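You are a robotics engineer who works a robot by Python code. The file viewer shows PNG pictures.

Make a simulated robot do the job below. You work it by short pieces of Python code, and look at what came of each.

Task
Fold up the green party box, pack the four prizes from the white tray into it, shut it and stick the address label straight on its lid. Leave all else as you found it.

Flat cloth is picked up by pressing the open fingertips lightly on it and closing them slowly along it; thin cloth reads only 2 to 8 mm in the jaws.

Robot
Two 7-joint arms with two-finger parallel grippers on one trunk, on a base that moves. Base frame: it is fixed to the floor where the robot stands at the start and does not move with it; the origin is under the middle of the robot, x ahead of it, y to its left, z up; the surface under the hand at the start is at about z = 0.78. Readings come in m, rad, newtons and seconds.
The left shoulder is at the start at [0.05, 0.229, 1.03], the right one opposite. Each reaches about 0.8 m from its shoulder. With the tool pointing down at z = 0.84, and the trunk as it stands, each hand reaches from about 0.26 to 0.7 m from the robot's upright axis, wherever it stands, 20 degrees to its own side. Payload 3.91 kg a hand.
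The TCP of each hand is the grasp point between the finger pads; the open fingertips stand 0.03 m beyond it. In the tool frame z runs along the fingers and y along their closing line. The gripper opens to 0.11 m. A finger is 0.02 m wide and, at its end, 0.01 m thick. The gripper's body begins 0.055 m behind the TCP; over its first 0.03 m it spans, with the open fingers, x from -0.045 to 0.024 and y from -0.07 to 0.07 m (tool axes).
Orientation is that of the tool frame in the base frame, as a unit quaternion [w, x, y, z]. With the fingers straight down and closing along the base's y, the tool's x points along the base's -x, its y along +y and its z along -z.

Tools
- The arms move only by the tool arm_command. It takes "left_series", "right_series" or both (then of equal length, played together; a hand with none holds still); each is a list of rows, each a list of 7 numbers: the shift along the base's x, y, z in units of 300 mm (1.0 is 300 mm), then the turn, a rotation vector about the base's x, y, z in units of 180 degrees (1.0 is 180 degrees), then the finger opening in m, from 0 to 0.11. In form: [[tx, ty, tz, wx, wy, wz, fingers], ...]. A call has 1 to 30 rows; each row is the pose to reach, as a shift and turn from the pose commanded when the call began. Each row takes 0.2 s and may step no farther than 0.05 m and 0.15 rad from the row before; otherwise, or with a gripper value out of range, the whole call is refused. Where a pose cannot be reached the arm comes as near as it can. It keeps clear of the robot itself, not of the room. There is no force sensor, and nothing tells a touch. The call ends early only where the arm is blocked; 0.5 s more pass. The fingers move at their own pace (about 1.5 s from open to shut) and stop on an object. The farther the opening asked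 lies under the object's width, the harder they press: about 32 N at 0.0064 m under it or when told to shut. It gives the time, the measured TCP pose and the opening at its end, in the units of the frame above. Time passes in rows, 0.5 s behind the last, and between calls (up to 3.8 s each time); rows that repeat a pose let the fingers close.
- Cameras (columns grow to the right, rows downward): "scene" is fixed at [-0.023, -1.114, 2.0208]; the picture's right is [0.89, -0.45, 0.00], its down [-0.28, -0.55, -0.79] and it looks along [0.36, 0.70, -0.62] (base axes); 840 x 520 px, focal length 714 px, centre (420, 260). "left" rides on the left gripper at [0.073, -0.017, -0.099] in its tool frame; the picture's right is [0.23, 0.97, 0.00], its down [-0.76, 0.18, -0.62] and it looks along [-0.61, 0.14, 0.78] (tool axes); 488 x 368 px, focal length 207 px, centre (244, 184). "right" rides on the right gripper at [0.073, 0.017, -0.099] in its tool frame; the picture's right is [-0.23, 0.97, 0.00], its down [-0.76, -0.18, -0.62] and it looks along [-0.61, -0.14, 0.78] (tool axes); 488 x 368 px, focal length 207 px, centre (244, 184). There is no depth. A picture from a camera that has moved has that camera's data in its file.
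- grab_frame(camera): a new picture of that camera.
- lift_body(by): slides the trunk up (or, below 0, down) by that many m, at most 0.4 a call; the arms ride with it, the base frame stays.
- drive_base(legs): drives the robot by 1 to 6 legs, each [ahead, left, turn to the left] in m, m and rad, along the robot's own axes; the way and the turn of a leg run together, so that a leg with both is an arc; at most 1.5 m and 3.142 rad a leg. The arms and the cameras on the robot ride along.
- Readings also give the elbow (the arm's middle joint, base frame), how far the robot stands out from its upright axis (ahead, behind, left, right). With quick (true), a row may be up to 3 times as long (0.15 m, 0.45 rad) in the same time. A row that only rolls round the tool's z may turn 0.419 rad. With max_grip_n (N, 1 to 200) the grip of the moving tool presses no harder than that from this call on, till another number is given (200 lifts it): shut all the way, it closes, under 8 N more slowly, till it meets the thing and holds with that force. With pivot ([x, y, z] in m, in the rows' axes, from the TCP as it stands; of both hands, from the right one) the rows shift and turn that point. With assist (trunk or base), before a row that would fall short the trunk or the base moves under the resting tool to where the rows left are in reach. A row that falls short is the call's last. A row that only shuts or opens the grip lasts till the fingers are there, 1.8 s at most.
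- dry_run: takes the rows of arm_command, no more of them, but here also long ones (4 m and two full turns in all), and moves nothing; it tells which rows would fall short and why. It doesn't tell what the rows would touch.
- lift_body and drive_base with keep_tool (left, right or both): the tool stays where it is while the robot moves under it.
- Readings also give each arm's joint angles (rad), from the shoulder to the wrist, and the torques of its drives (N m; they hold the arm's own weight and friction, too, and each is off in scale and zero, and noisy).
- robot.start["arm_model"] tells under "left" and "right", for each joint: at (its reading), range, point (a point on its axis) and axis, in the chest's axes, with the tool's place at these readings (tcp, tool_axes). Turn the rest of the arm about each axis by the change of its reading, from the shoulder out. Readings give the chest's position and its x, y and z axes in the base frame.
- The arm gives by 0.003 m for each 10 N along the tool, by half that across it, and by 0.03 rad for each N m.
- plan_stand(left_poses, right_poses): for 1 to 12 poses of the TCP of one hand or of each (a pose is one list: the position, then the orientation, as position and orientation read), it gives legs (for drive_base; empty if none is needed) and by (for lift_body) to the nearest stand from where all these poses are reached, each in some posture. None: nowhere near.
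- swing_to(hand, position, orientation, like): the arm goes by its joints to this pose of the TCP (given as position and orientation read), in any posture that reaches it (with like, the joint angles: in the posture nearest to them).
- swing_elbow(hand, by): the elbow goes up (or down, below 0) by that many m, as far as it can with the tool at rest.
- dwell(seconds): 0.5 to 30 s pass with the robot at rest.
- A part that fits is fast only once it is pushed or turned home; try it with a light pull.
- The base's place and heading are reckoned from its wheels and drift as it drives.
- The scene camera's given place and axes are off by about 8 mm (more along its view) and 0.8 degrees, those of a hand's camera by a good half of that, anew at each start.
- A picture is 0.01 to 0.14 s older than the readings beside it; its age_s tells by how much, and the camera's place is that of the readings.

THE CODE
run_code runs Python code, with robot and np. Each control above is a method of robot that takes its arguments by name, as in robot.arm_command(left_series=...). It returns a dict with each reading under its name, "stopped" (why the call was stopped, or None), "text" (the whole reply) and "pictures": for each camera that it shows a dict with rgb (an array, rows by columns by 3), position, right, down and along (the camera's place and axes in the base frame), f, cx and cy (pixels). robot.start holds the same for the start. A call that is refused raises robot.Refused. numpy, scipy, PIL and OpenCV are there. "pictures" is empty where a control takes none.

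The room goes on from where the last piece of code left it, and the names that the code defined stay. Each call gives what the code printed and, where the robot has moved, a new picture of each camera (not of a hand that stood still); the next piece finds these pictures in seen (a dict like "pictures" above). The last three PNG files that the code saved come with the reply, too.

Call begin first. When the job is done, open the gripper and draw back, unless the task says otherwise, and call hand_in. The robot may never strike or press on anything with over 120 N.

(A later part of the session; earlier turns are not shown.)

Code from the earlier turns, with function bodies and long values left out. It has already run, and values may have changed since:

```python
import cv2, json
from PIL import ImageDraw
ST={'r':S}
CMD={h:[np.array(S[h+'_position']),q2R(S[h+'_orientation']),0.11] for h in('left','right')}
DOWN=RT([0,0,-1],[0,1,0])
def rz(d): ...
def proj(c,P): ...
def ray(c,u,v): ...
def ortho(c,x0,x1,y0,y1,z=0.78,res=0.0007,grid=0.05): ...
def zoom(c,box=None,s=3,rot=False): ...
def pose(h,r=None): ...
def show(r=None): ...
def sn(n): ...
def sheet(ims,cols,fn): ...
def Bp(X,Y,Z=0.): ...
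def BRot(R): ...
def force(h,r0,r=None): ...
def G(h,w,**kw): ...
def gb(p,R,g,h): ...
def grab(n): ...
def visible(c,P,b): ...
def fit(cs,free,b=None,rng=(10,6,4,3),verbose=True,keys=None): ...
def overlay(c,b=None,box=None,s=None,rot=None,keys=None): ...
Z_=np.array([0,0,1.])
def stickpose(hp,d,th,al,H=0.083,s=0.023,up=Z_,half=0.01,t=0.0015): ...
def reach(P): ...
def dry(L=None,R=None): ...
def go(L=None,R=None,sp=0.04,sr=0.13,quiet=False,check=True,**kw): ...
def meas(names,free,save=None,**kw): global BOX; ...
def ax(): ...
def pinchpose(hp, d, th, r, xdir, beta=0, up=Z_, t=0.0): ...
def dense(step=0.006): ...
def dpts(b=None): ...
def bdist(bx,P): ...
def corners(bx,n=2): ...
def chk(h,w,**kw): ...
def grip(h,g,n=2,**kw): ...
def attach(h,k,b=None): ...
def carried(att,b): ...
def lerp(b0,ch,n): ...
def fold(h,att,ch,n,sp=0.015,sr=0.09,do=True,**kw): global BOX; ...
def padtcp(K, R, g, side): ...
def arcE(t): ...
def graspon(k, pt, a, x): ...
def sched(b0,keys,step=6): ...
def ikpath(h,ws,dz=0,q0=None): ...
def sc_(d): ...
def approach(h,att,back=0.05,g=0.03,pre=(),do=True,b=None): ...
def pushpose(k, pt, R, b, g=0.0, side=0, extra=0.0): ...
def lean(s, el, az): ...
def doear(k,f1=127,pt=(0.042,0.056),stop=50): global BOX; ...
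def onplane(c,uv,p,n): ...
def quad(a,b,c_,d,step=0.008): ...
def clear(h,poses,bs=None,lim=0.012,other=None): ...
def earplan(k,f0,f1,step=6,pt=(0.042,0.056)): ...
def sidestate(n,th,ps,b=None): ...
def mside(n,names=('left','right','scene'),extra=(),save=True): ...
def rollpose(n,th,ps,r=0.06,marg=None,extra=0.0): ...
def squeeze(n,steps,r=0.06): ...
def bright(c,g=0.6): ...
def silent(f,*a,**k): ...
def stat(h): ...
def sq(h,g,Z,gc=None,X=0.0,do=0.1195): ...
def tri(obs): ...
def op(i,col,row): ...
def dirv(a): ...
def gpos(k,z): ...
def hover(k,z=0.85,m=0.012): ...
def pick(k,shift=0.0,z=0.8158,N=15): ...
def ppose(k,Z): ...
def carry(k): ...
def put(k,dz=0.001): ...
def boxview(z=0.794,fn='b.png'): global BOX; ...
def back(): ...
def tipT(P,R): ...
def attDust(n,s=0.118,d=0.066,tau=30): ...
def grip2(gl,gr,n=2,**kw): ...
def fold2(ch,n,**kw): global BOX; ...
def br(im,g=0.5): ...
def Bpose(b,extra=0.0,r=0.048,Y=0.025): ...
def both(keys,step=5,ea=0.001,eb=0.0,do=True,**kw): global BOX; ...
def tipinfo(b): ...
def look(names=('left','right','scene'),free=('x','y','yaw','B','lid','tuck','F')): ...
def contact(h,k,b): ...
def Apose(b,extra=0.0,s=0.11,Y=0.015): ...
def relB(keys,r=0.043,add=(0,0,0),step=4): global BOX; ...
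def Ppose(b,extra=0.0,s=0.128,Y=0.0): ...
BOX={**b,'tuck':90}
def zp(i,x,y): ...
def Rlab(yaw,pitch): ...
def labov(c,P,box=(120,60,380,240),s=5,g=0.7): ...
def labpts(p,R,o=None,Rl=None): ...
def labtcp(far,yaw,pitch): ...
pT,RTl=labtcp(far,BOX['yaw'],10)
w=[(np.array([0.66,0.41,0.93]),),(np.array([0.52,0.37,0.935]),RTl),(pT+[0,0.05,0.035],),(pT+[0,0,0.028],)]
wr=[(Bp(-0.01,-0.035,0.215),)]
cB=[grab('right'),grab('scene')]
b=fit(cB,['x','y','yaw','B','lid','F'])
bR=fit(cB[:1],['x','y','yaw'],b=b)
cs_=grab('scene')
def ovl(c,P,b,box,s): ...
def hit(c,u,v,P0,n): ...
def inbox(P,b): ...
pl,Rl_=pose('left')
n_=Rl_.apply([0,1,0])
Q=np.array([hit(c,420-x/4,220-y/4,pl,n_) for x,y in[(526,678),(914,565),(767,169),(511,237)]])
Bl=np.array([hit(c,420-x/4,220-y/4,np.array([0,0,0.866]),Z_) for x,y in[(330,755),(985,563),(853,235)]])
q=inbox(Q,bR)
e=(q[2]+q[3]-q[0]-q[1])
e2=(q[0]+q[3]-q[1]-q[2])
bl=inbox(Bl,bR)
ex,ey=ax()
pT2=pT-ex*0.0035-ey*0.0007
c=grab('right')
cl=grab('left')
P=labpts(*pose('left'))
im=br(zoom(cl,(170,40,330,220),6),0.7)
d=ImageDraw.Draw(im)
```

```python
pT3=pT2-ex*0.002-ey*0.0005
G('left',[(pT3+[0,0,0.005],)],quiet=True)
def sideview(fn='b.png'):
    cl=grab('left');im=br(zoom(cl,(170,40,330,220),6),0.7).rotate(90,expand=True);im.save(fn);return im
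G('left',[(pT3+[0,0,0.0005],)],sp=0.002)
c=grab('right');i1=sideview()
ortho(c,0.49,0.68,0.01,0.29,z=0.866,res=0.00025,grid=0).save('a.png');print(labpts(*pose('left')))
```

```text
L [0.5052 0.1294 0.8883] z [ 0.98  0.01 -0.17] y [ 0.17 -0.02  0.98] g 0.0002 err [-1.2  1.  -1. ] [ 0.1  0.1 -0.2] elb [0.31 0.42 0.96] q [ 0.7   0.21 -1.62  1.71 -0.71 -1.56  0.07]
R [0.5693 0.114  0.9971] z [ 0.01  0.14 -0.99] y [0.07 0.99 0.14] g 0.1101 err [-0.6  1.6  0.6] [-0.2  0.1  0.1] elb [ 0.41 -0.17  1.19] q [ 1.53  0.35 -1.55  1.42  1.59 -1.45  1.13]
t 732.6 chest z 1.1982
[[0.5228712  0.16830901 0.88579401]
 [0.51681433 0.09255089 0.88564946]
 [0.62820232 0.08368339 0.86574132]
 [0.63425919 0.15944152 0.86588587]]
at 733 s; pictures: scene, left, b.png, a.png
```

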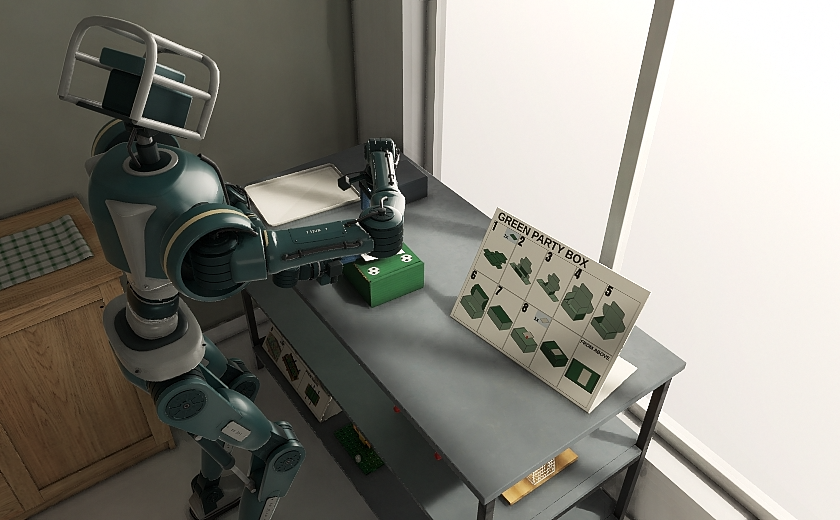

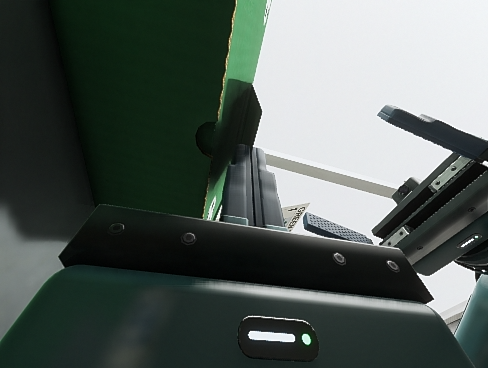

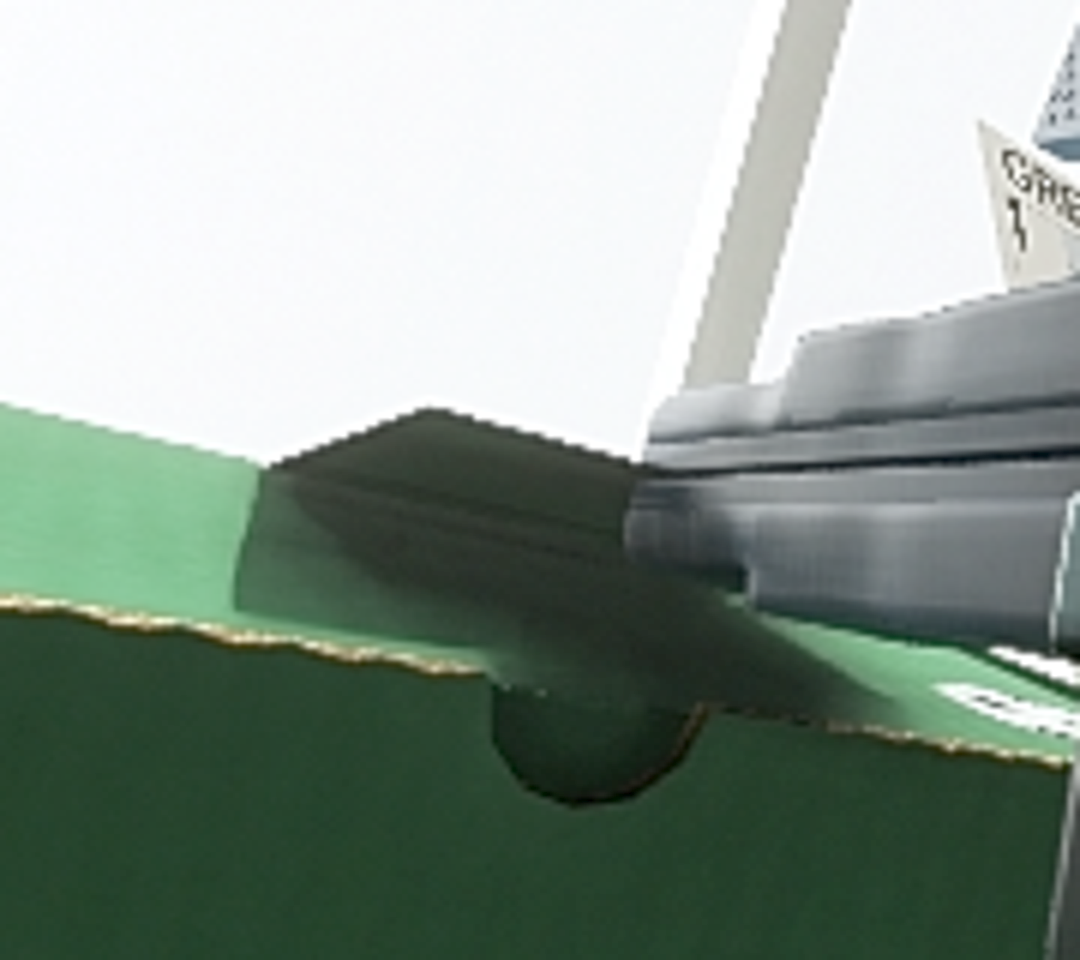

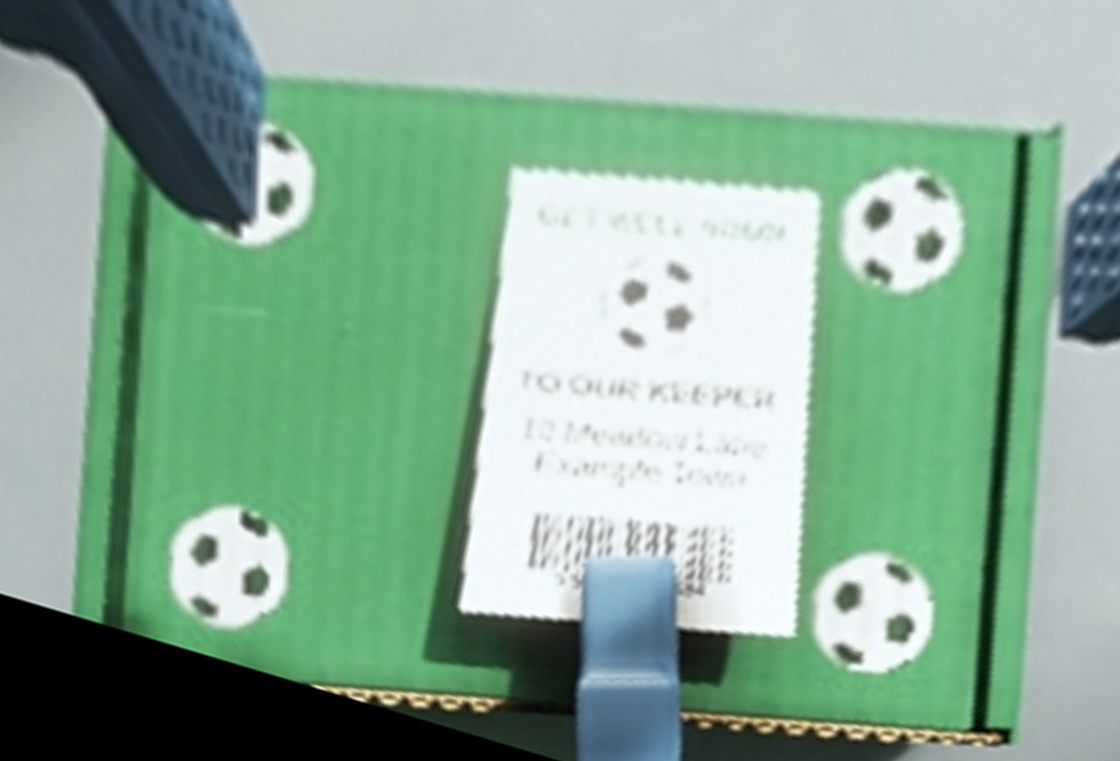

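```python
RV=BRot(DOWN);pp=np.array([0.634,0.1225,0.8985])
w=[(pp+[0,0,0.04],RV,0.04),(pp+[0,0,0.005],)]
assert not chk('right',w)
G('right',w[:1],sp=0.02,quiet=True);G('right',w[1:],sp=0.008,quiet=True)
r0=ST['r']
for i in range(7):
    G('right',[(CMD['right'][0]+[0,0,-0.0013],)],quiet=True);p,_=pose('right');e=(p-CMD['right'][0])[2]
    print(np.round(CMD['right'][0][2],4),np.round(p,4),'err %.1f'%(e*1000),np.round(force('right',r0),1))
    if e>0.002: break
sideview();zoom(grab('right'),(120,0,380,220),4,True).save('a.png')
```

```text
clear: tip+/lid 7mm@12, tip-/lid 7mm@12 of 13
ok
0.9022 [0.6343 0.1227 0.9032] err 1.0 [-1.1 -0.9  1.5]
0.9009 [0.6356 0.1236 0.9018] err 0.9 [-1.2 -0.9  1.6]
0.8996 [0.6348 0.1227 0.9009] err 1.3 [-1.  -0.9  1.7]
0.8983 [0.6359 0.1219 0.8991] err 0.8 [-0.8 -0.8  1.6]
0.897 [0.6342 0.1241 0.898 ] err 1.0 [-0.6 -0.6  1.7]
0.8957 [0.6342 0.1241 0.8979] err 2.2 [-2.3 -1.5  5.8]
at 739 s; pictures: scene, right, b.png, a.png
```

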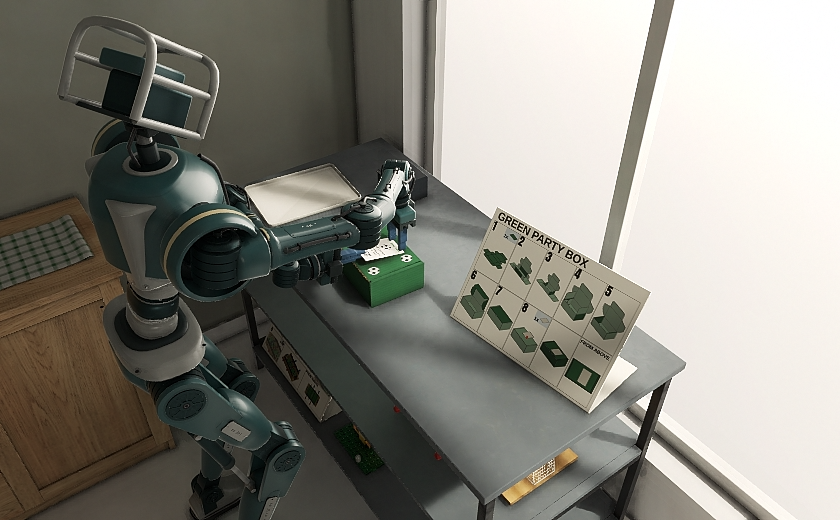

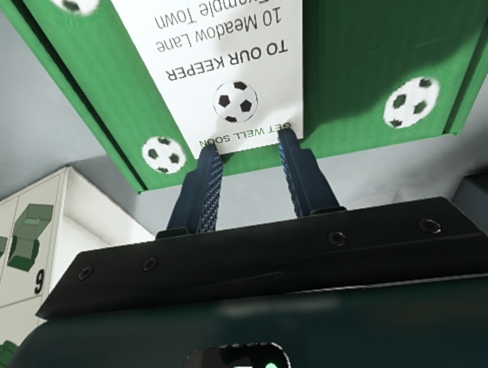

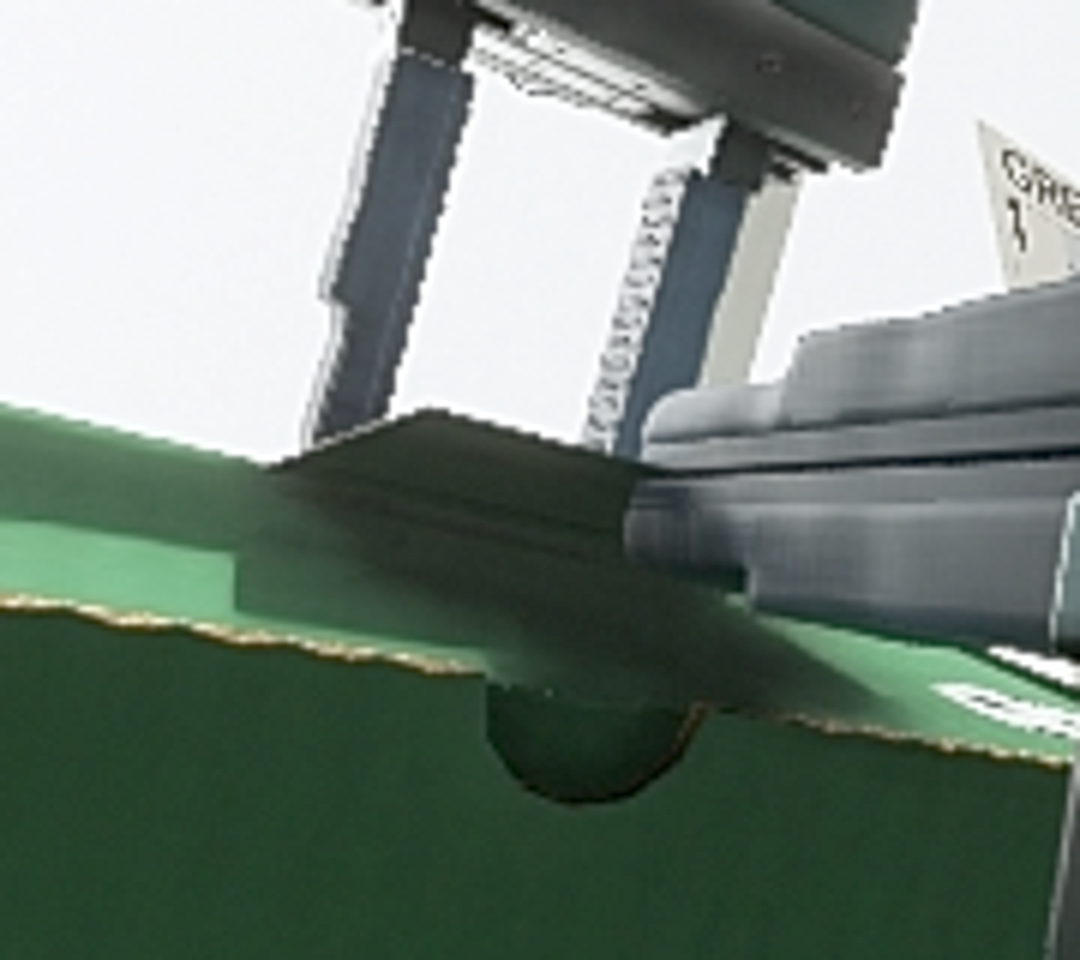

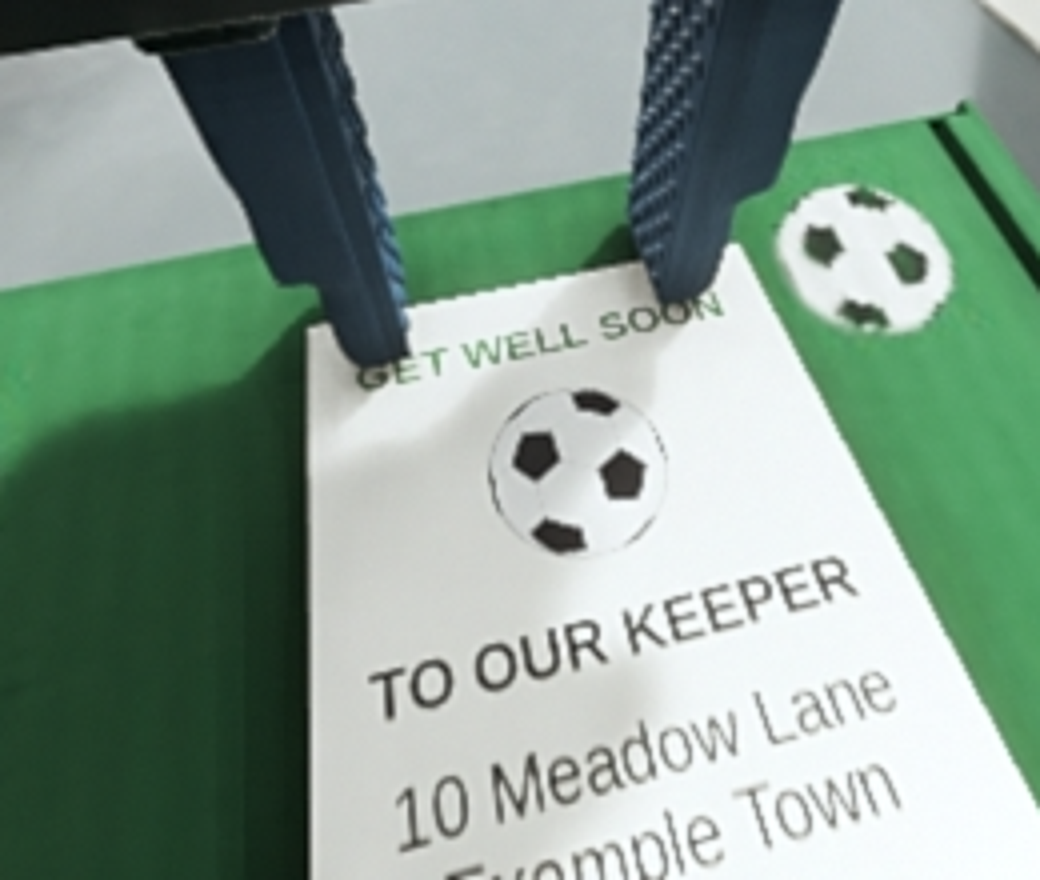

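```python
G('right',[(CMD['right'][0]+[0,0,-0.0008],)],quiet=True)
grip('left',0.005)
i1=sideview()
p,R,_=CMD['left'];d=-R.apply([0,0,1]);d[2]=0;d/=np.linalg.norm(d)
G('left',[(p+d*0.026,)],sp=0.003,quiet=True)
i2=sideview();sheet([i1.resize((810,720)),i2.resize((810,720))],2,'b.png')
print(np.round(force('right',r0),1));show()
c=grab('right');ortho(c,0.49,0.68,0.01,0.29,z=0.866,res=0.00025,grid=0).save('a.png')
```

```text
left grip 0.0041
[ 0.5 -0.1  3.4]
L [0.4797 0.1295 0.8887] z [ 0.98  0.01 -0.17] y [ 0.17 -0.02  0.98] g 0.004 err [-0.7  1.5 -0.6] [ 0.1  0.1 -0.2] elb [0.3  0.43 0.96] q [ 0.68  0.21 -1.66  1.76 -0.74 -1.63  0.06]
R [0.6342 0.1238 0.8956] z [ 0.  0. -1.] y [0.07 1.   0.  ] g 0.04 err [0.2 1.3 0.7] [0.  0.  0.3] elb [ 0.41 -0.07  1.14] q [ 1.4   0.05 -1.65  0.83  1.5  -1.39  0.86]
t 742.0 chest z 1.199
at 742 s; pictures: scene, left, b.png, a.png
```

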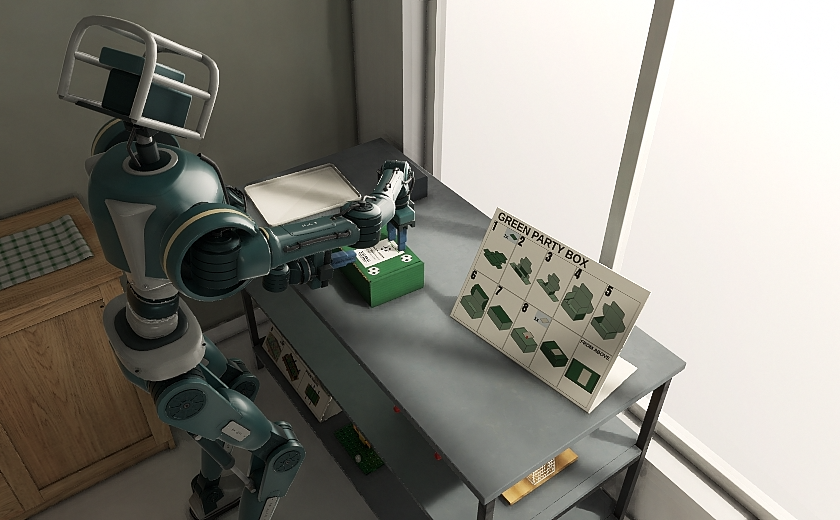

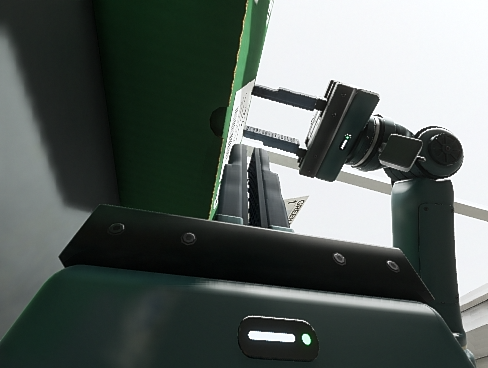

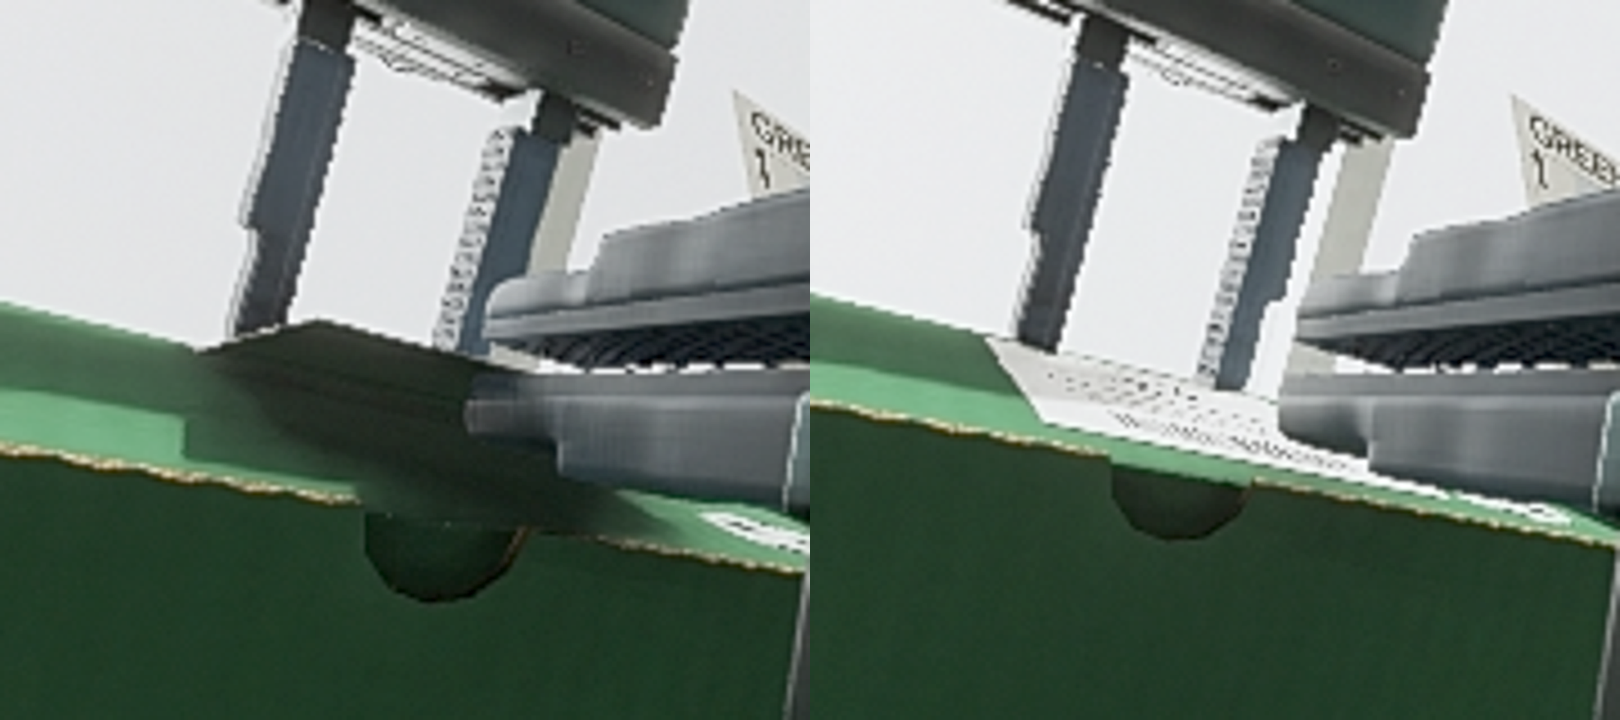

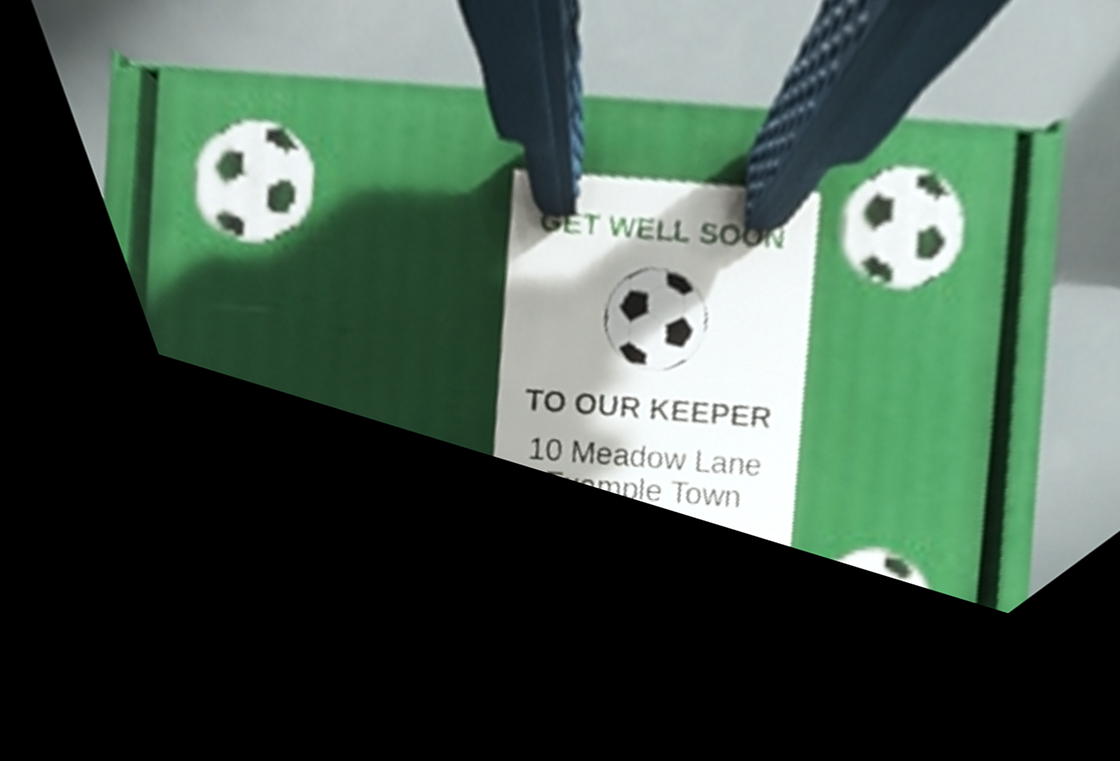

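```python
p=CMD['left'][0].copy()
w=[(p+[-0.02,0,0.01],),(p+[-0.02,0.16,0.02],)]
assert not chk('left',w);G('left',w,sp=0.02,quiet=True)
BOX.update(x=0.5826,y=0.148,yaw=-4.1,B=93,lid=88)
G('right',[(CMD['right'][0]+[0,0,0.012],)],sp=0.005,quiet=True)
def press(X,g,Fmax=9,Y=-0.0205,zmin=0.886):
    q=Bp(X,Y);q[2]=0.907
    G('right',[(q,RV,g)],sp=0.02,quiet=True)
    G('right',[(q+[0,0,-0.007],)],sp=0.005,quiet=True);r0=ST['r'];e0=(pose('right')[0]-CMD['right'][0])[2]
    G('right',[(q+[0,0,-0.011],)],sp=0.004,quiet=True)
    while CMD['right'][0][2]>zmin:
        G('right',[(CMD['right'][0]+[0,0,-0.0015],)],quiet=True)
        F=force('right',r0);e=(pose('right')[0]-CMD['right'][0])[2]
        if F[2]>Fmax or e>0.005: break
    print('X',X,'g',g,'z',round(pose('right')[0][2],4),'err %.1f'%(e*1000),'F',np.round(F,1))
    ST['r']=robot.dwell(seconds=1.0)
    G('right',[(q,)],sp=0.006,quiet=True)
press(0.038,0.045)
press(-0.003,0.045)
c=grab('right');sideview();show()
```

```text
clear: tip-/F 10mm@0 of 20
ok
X 0.038 g 0.045 z 0.8947 err 4.7 F [-2.5 -1.4  9.9]
X -0.003 g 0.045 z 0.8937 err 5.2 F [-2.4 -1.8  9.7]
L [0.461  0.2904 0.9088] z [ 0.98  0.01 -0.17] y [ 0.17 -0.02  0.98] g 0.004 err [ 0.6  2.4 -0.5] [ 0.2  0.  -0.2] elb [0.26 0.58 1.01] q [ 0.69  0.76 -1.7   2.17 -0.79 -1.53  0.17]
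R [0.5771 0.1289 0.9056] z [-0.  0. -1.] y [0.07 1.   0.  ] g 0.0453 err [-1.1  1.1 -1.4] [0.1 0.1 0.4] elb [ 0.41 -0.12  1.15] q [ 1.4   0.19 -1.65  1.22  1.45 -1.41  1.11]
t 757.9 chest z 1.2004
at 758 s; pictures: scene, right, left, b.png
```

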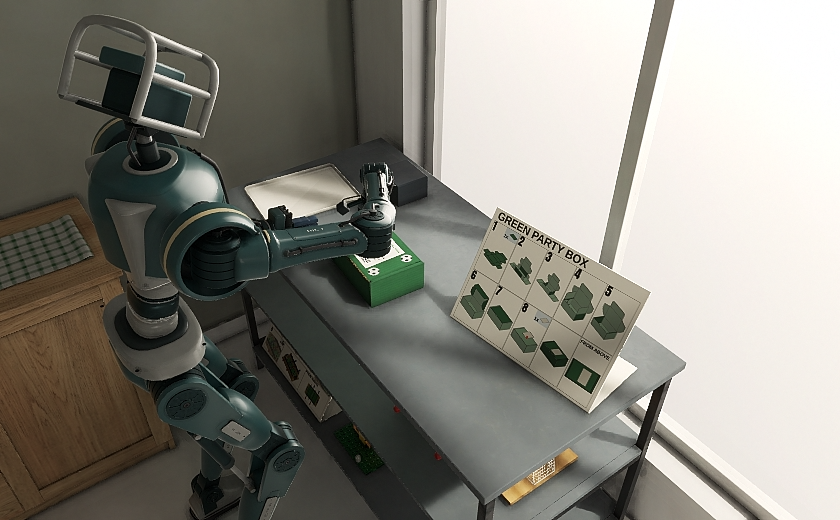

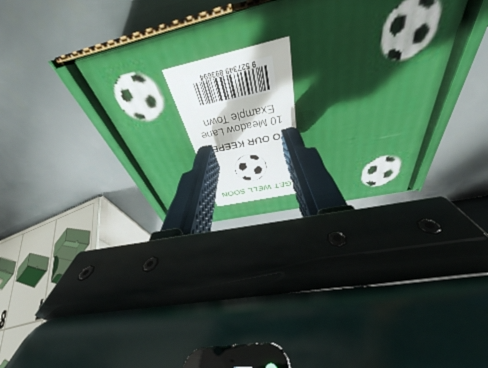

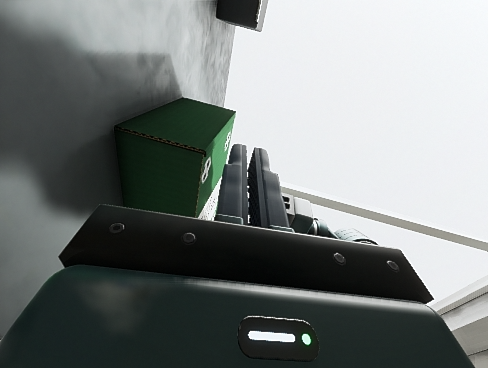

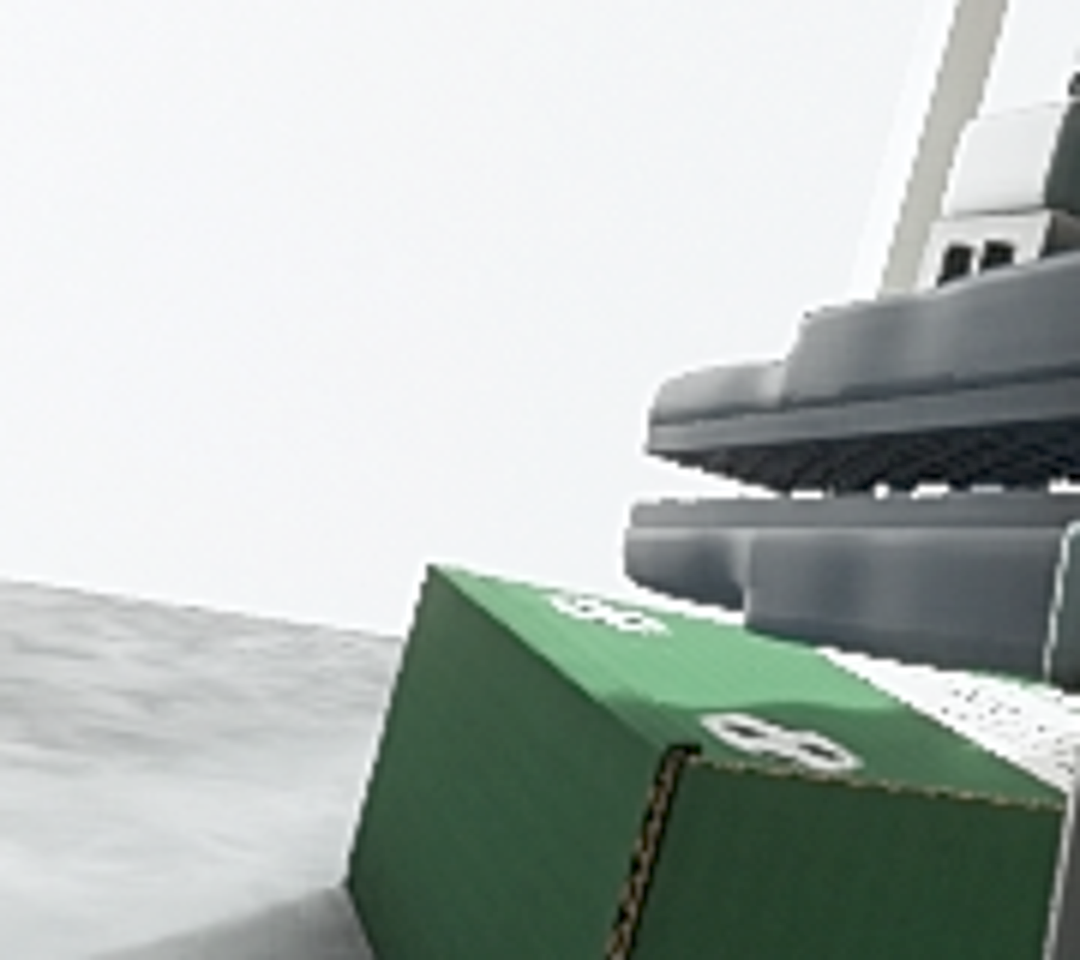

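```python
press(-0.043,0.045)
for X in(-0.04,-0.003,0.034): press(X,0.0)
def topview():
    G('right',[(Bp(-0.02,-0.015,0.21),RV,0.11)],sp=0.025,quiet=True);c=grab('right')
    im=ortho(c,0.49,0.68,0.01,0.29,z=0.865,res=0.00025,grid=0);return c,im
def labmeas(im):
    a=np.asarray(im).astype(float);wh=((a.min(-1)>150)&(a[...,1]-a[...,0]<25)).astype(np.uint8)
    wh=cv2.morphologyEx(wh,cv2.MORPH_OPEN,np.ones((3,3),np.uint8))
    cn,_=cv2.findContours(wh,cv2.RETR_LIST,cv2.CHAIN_APPROX_NONE);out=[]
    for k in cn:
        A=cv2.contourArea(k)
        if 8000<A<160000:
            (x,y),(w_,h_),an=cv2.minAreaRect(k);out.append((round(0.68-y*0.00025,4),round(0.29-x*0.00025,4),round(w_*0.00025,4),round(h_*0.00025,4),round(an,2)))
    for o in out: print(o)
    return out
cT,imT=topview();imT.save('a.png');m0=labmeas(imT)
```

```text
X -0.043 g 0.045 z 0.8916 err 4.6 F [-2.4 -2.2 12.2]
X -0.04 g 0.0 z 0.8913 err 4.3 F [-2.5 -3.1 12. ]
X -0.003 g 0.0 z 0.8958 err 5.8 F [-2.1 -1.5  8.7]
X 0.034 g 0.0 z 0.895 err 5.0 F [-4. -3. 11.]
(0.5275, 0.0727, 0.0285, 0.029, 90.0)
(0.5386, 0.2319, 0.0296, 0.0275, 30.14)
(0.5375, 0.0214, 0.045, 0.1118, 18.79)
(0.5775, 0.1274, 0.0762, 0.115, 4.4)
(0.623, 0.0644, 0.0293, 0.0281, 26.57)
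(0.595, 0.277, 0.1475, 0.026, 90.0)
(0.6561, 0.1195, 0.0478, 0.2185, 90.0)
at 785 s; pictures: scene, right, a.png
```

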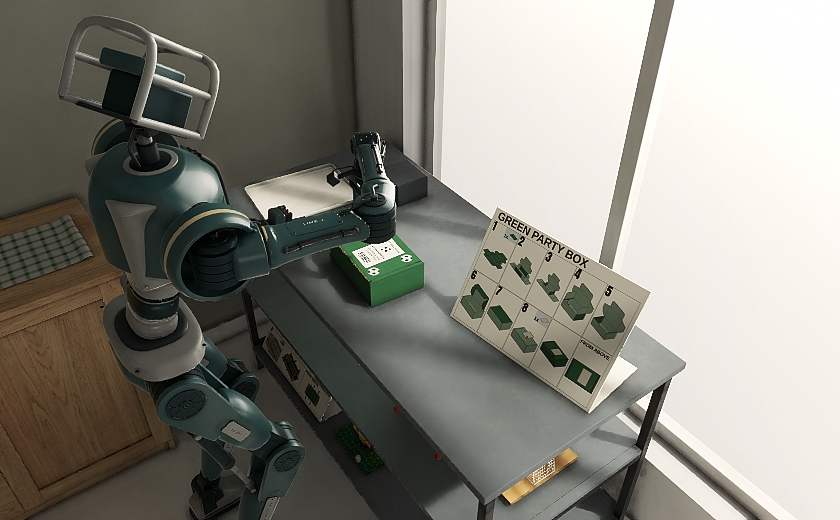

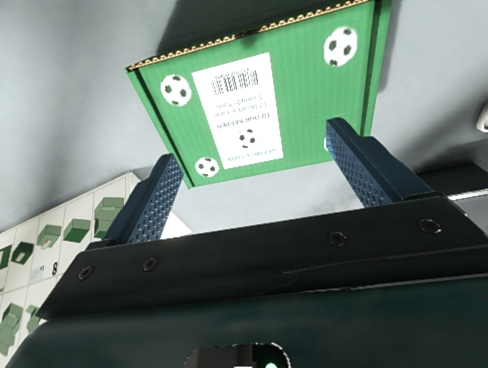

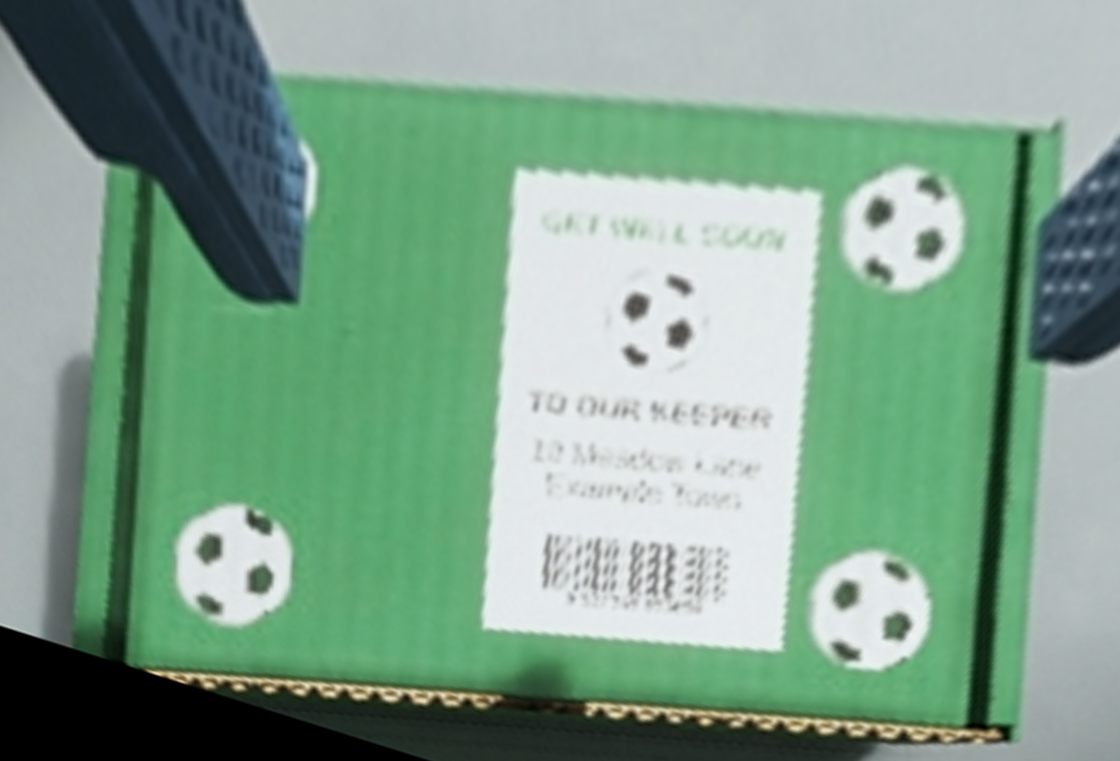

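```python
q=Bp(-0.003,-0.022);q[2]=0.907
G('right',[(q,RV,0.0)],sp=0.02,quiet=True)
G('right',[(q+[0,0,-0.007],)],sp=0.005,quiet=True);r0=ST['r']
for i in range(8):
    G('right',[(CMD['right'][0]+[0,0,-0.0013],)],quiet=True);F=force('right',r0)
    if F[2]>4: break
print(np.round(F,1),np.round(pose('right')[0],4));ca=grab('right')
G('right',[(CMD['right'][0]+ey*0.005,)],sp=0.001,quiet=True)
print(np.round(force('right',r0),1),np.round(pose('right')[0],4));cb=grab('right')
G('right',[(CMD['right'][0]+[0,0,0.012],)],sp=0.004,quiet=True)
cT2,imT2=topview();m1=labmeas(imT2);imT2.save('a.png')
sheet([zoom(c,(60,0,440,220),2.5,True) for c in(ca,cb)],1,'b.png')
```

```text
[-2.5 -2.2  6.8] [0.5791 0.127  0.8941]
[-1.8 -4.   6.4] [0.5798 0.1307 0.8935]
(0.5265, 0.0738, 0.0294, 0.0277, 30.58)
(0.5377, 0.2337, 0.0294, 0.0276, 30.7)
(0.5436, 0.0394, 0.1072, 0.0583, 90.0)
(0.5768, 0.1286, 0.0765, 0.1154, 4.24)
(0.6227, 0.0655, 0.0291, 0.0281, 26.57)
(0.5983, 0.2777, 0.155, 0.0245, 90.0)
(0.6593, 0.1171, 0.0415, 0.2137, 90.0)
at 795 s; pictures: scene, right, a.png, b.png
```

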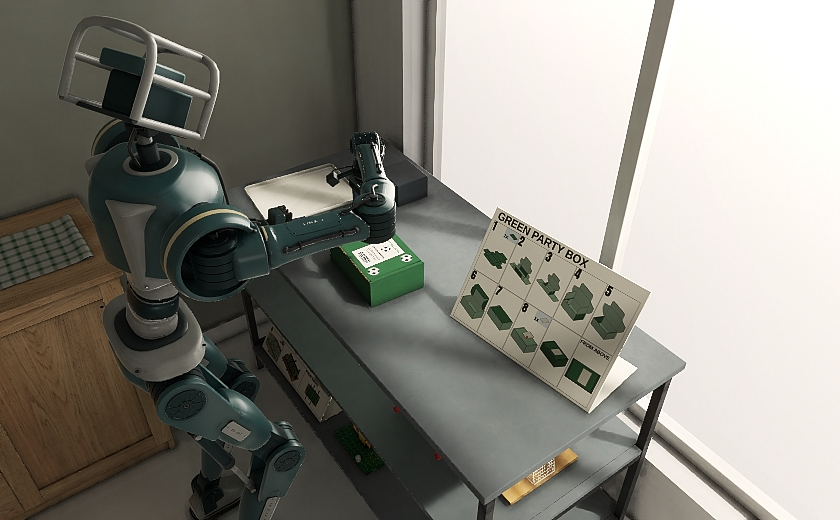

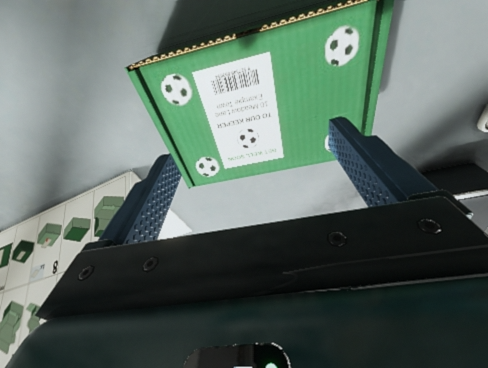

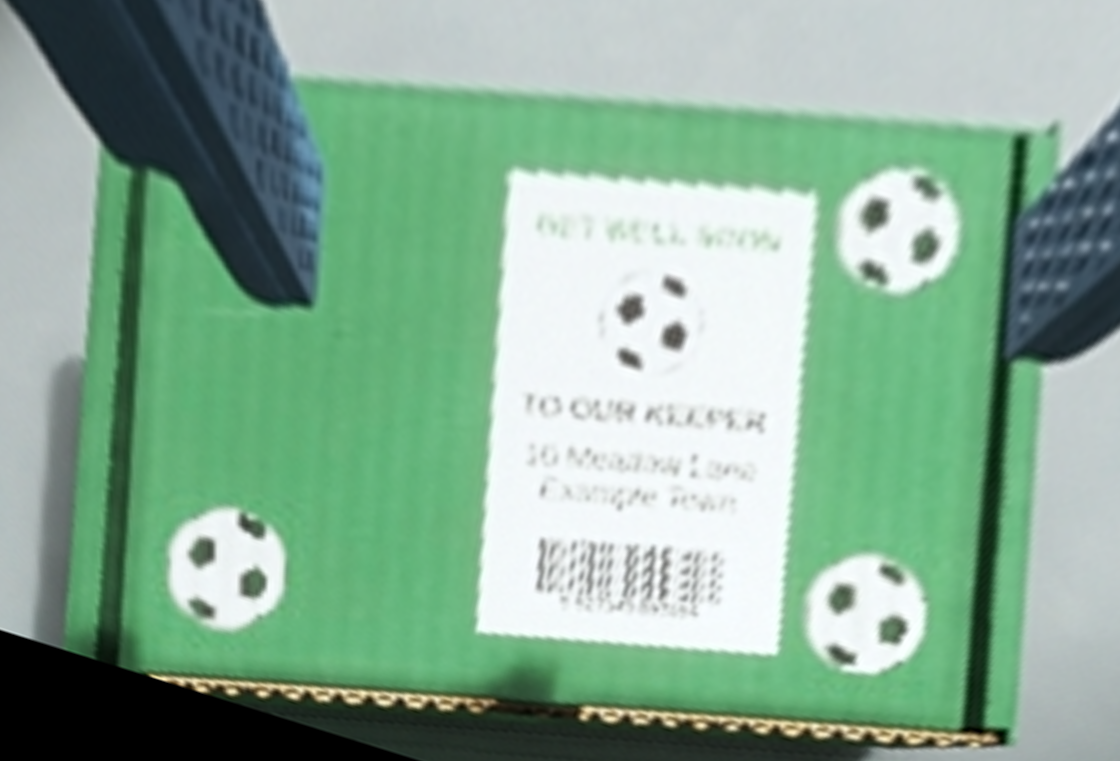

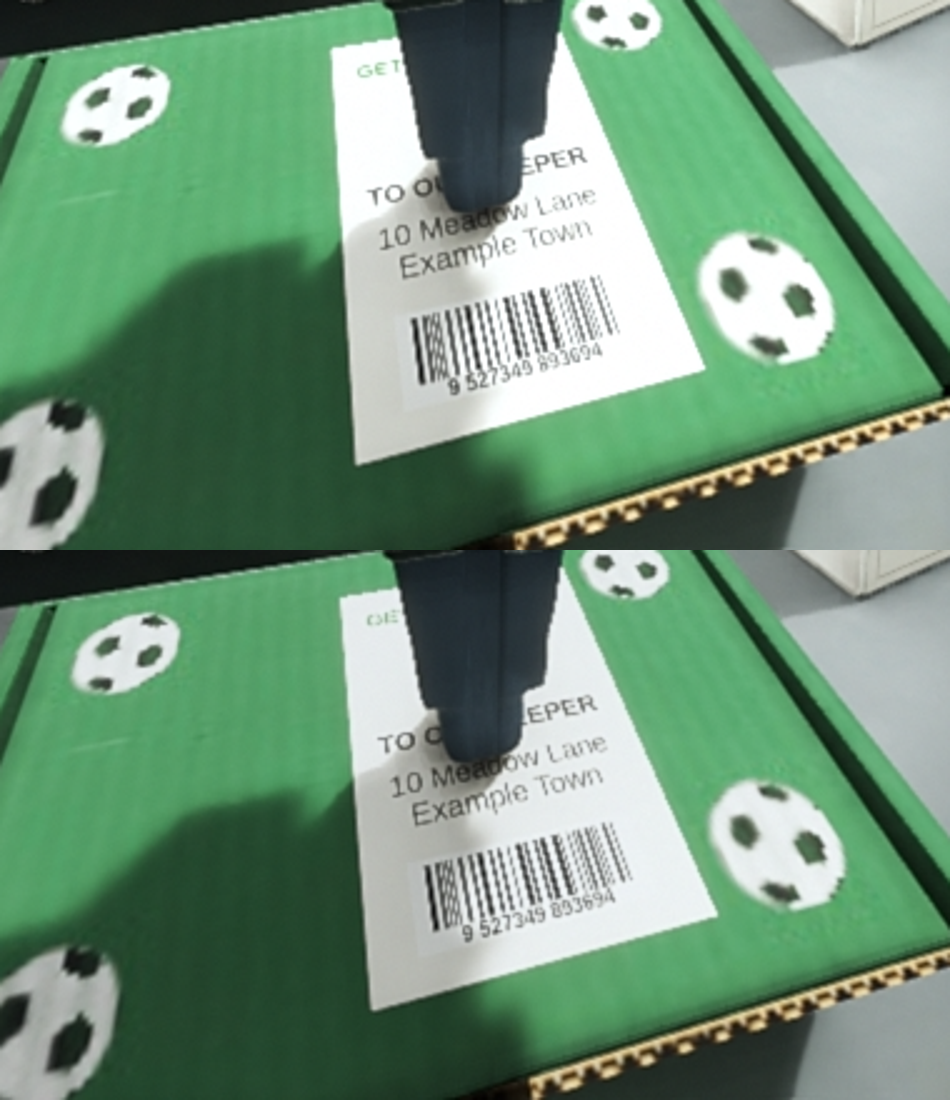

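```python
import inspect
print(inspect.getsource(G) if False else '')
for h in ('left','right'):
    print(h, pose(h), CMD[h] if h in CMD else None)
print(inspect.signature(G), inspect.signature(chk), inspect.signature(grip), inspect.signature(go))
```

```text
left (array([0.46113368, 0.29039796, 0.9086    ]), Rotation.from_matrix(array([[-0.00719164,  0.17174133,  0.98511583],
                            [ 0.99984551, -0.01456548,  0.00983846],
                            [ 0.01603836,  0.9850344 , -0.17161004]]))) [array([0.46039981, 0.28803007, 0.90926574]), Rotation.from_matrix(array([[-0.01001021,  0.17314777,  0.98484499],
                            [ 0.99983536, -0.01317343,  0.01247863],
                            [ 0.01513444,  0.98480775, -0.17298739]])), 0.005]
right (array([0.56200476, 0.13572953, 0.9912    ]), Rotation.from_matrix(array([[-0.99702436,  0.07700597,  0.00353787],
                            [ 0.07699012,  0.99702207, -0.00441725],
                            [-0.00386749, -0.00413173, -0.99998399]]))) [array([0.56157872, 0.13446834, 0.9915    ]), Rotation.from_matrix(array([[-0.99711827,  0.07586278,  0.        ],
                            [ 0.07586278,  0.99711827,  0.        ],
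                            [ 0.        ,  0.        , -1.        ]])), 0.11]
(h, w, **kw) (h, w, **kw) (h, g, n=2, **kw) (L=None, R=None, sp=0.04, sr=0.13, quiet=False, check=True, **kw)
at 795 s; pictures: none, as the robot has not moved
```

```python
Rr=CMD['right'][1]; Rl=CMD['left'][1]
wr=[(np.array([0.55,0.10,1.03]),Rr,0.11),(np.array([0.45,-0.17,1.03]),Rr,0.11)]
c=chk('right',wr); print('right',c)
if c is None: G('right',wr)
wl=[(np.array([0.45,0.31,0.98]),Rl,0.005),(np.array([0.45,0.38,1.03]),Rl,0.11)]
c=chk('left',wl); print('left',c)
if c is None: G('left',wl)
r=robot.dwell(seconds=5)
for h in ('left','right'): print(h,pose(h)[0])
print(r['text'][:900])
```

```text
clear: free of 35
ok
right None
L [0.4612 0.2906 0.9086] z [ 0.99  0.01 -0.17] y [ 0.17 -0.01  0.99] g 0.004 err [ 0.8  2.6 -0.7] [ 0.1 -0.1 -0.2] elb [0.26 0.58 1.01] q [ 0.69  0.76 -1.7   2.18 -0.79 -1.54  0.16]
R [ 0.448  -0.1687  1.0311] z [ 0.01 -0.   -1.  ] y [ 0.08  1.   -0.  ] g 0.11 err [-2.   1.3  1.1] [-0.  -0.3  0. ] elb [ 0.22 -0.37  1.2 ] q [ 1.53  1.26 -1.45  2.04  1.59 -1.65  0.86]
t 797.9 chest z 1.1975
clear: free of 17
left hand would fall short: row 4, 5 (row 4: joint 4 at its end (1 is at the shoulder); short by 0.017 m and 0.0 rad; the last pose is in reach with the trunk moved by 0.05 m; with assist the robot looks for a place from which the rows are in reach)
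left left hand would fall short: row 4, 5 (row 4: joint 4 at its end (1 is at the shoulder); short by 0.017 m and 0.0 rad; the last pose is in reach with the trunk moved by 0.05 m; with assist the robot looks for a place from which the rows are in reach)
left [0.4611622  0.29059591 0.9086    ]
right [ 0.44801534 -0.16872496  1.0311    ]
t: 802.9
left_position: [0.4149, 0.3532, 0.9086]
left_orientation: [0.415, 0.503, 0.577, 0.492]
left_grip_width: 0.004
left_joint angles: [0.691, 0.759, -1.698, 2.176, -0.791, -1.536, 0.161]
left_joint torques: [6.72, 1.5, 4.79, 4.5, -0.61, -0.29, 0.17]
left_elbow: [0.1734, 0.6102, 1.009]
right_position: [0.4676, -0.103, 1.0311]
right_orientation: [0.002, -0.033, 0.999, -0.001]
right_grip_width: 0.11
right_joint angles: [1.534, 1.257, -1.452, 2.042, 1.593, -1.649, 0.86]
right_joint torques: [8.02, -0.38, 5.96, -0.23, 0.03, 0.01, -0.08]
right_elbow: [0.2711, -0.3321, 1.1953]
trunk travel left (down, up): [-0.417, 0.086]
robot x, y, heading: [0.038, 0.157, 0.145]
stands out: [0.438, 0.295, 0.49, 0.582]
chest position: [0.0367, 0.1595, 1.1975]
chest axes: [[0.9898, 0.1423, 0.0], [-0.1423, 0.9898, 0.0], [0.0, 0.0, 1.0]]
at 803 s; pictures: scene, right
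```

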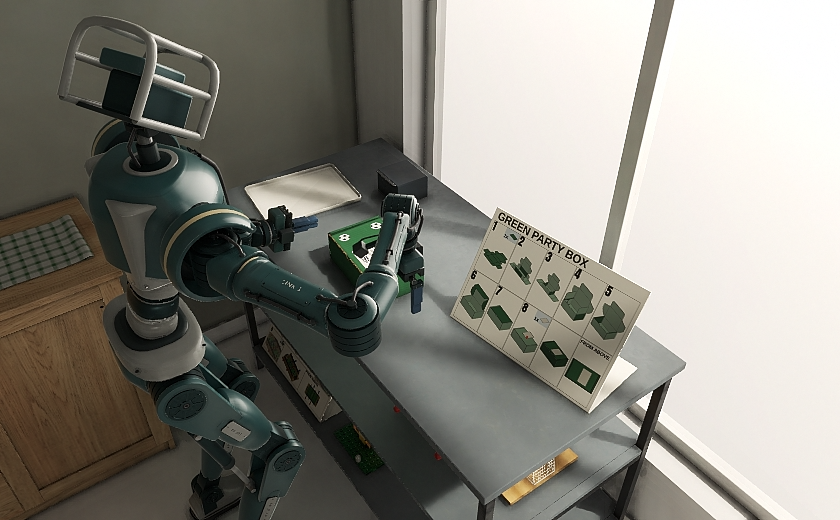

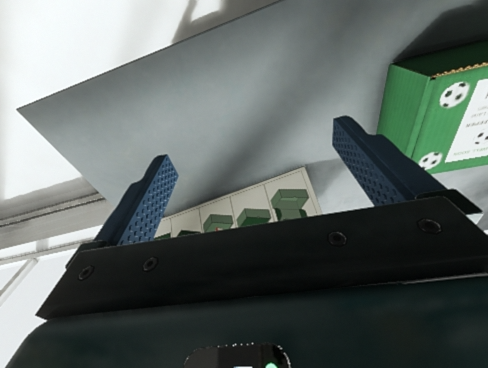

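```python
Rl=CMD['left'][1]
cands=[[(np.array([0.47,0.31,0.98]),Rl,0.005),(np.array([0.50,0.38,1.03]),Rl,0.11)],
       [(np.array([0.48,0.31,0.98]),Rl,0.005),(np.array([0.53,0.38,1.03]),Rl,0.11)],
       [(np.array([0.48,0.31,0.98]),Rl,0.005),(np.array([0.50,0.34,1.03]),Rl,0.11)]]
for wl in cands:
    c=chk('left',wl)
    if c is None:
        G('left',wl); break
grip('left',0.11)
Rr=CMD['right'][1]
wr=[(np.array([0.40,-0.27,1.03]),Rr,0.11)]
if chk('right',wr) is None: G('right',wr)
r=robot.dwell(seconds=3)
print(r['left_grip_width'],r['right_grip_width'])
from PIL import Image
s=robot.grab_frame(camera='scene')['pictures']['scene']['rgb']
Image.fromarray(s[140:340,230:470]).resize((1200,1000),Image.LANCZOS).save('final_scene.png')
```

```text
clear: free of 18
ok
L [0.4999 0.3812 1.0305] z [ 0.98  0.01 -0.17] y [ 0.17 -0.01  0.98] g 0.0847 err [-0.1  1.2  0.5] [-0.2 -0.  -0.1] elb [0.22 0.66 1.12] q [ 0.95  1.18 -1.52  2.45 -0.42 -1.3   0.09]
R [ 0.4481 -0.1686  1.0312] z [ 0. -0. -1.] y [ 0.08  1.   -0.  ] g 0.11 err [-1.9  1.4  1.2] [-0.1 -0.2 -0.1] elb [ 0.22 -0.37  1.2 ] q [ 1.62  1.26 -1.55  2.04  1.61 -1.62  0.86]
t 804.4 chest z 1.1945
left grip 0.1101
clear: free of 12
ok
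L [0.4999 0.3813 1.0301] z [ 0.99  0.01 -0.17] y [ 0.17 -0.01  0.99] g 0.1101 err [-0.1  1.3  0.1] [-0.1 -0.1 -0. ] elb [0.22 0.66 1.12] q [ 0.95  1.18 -1.52  2.45 -0.42 -1.3   0.09]
R [ 0.398  -0.2701  1.0296] z [ 0.01 -0.   -1.  ] y [ 0.08  1.   -0.  ] g 0.11 err [-2.  -0.1 -0.4] [-0.  -0.3 -0.1] elb [ 0.12 -0.39  1.2 ] q [ 1.59  1.59 -1.51  2.06  1.61 -1.64  0.55]
t 805.9 chest z 1.1945
0.1101 0.11
at 809 s; pictures: scene, right, left, final_scene.png
```

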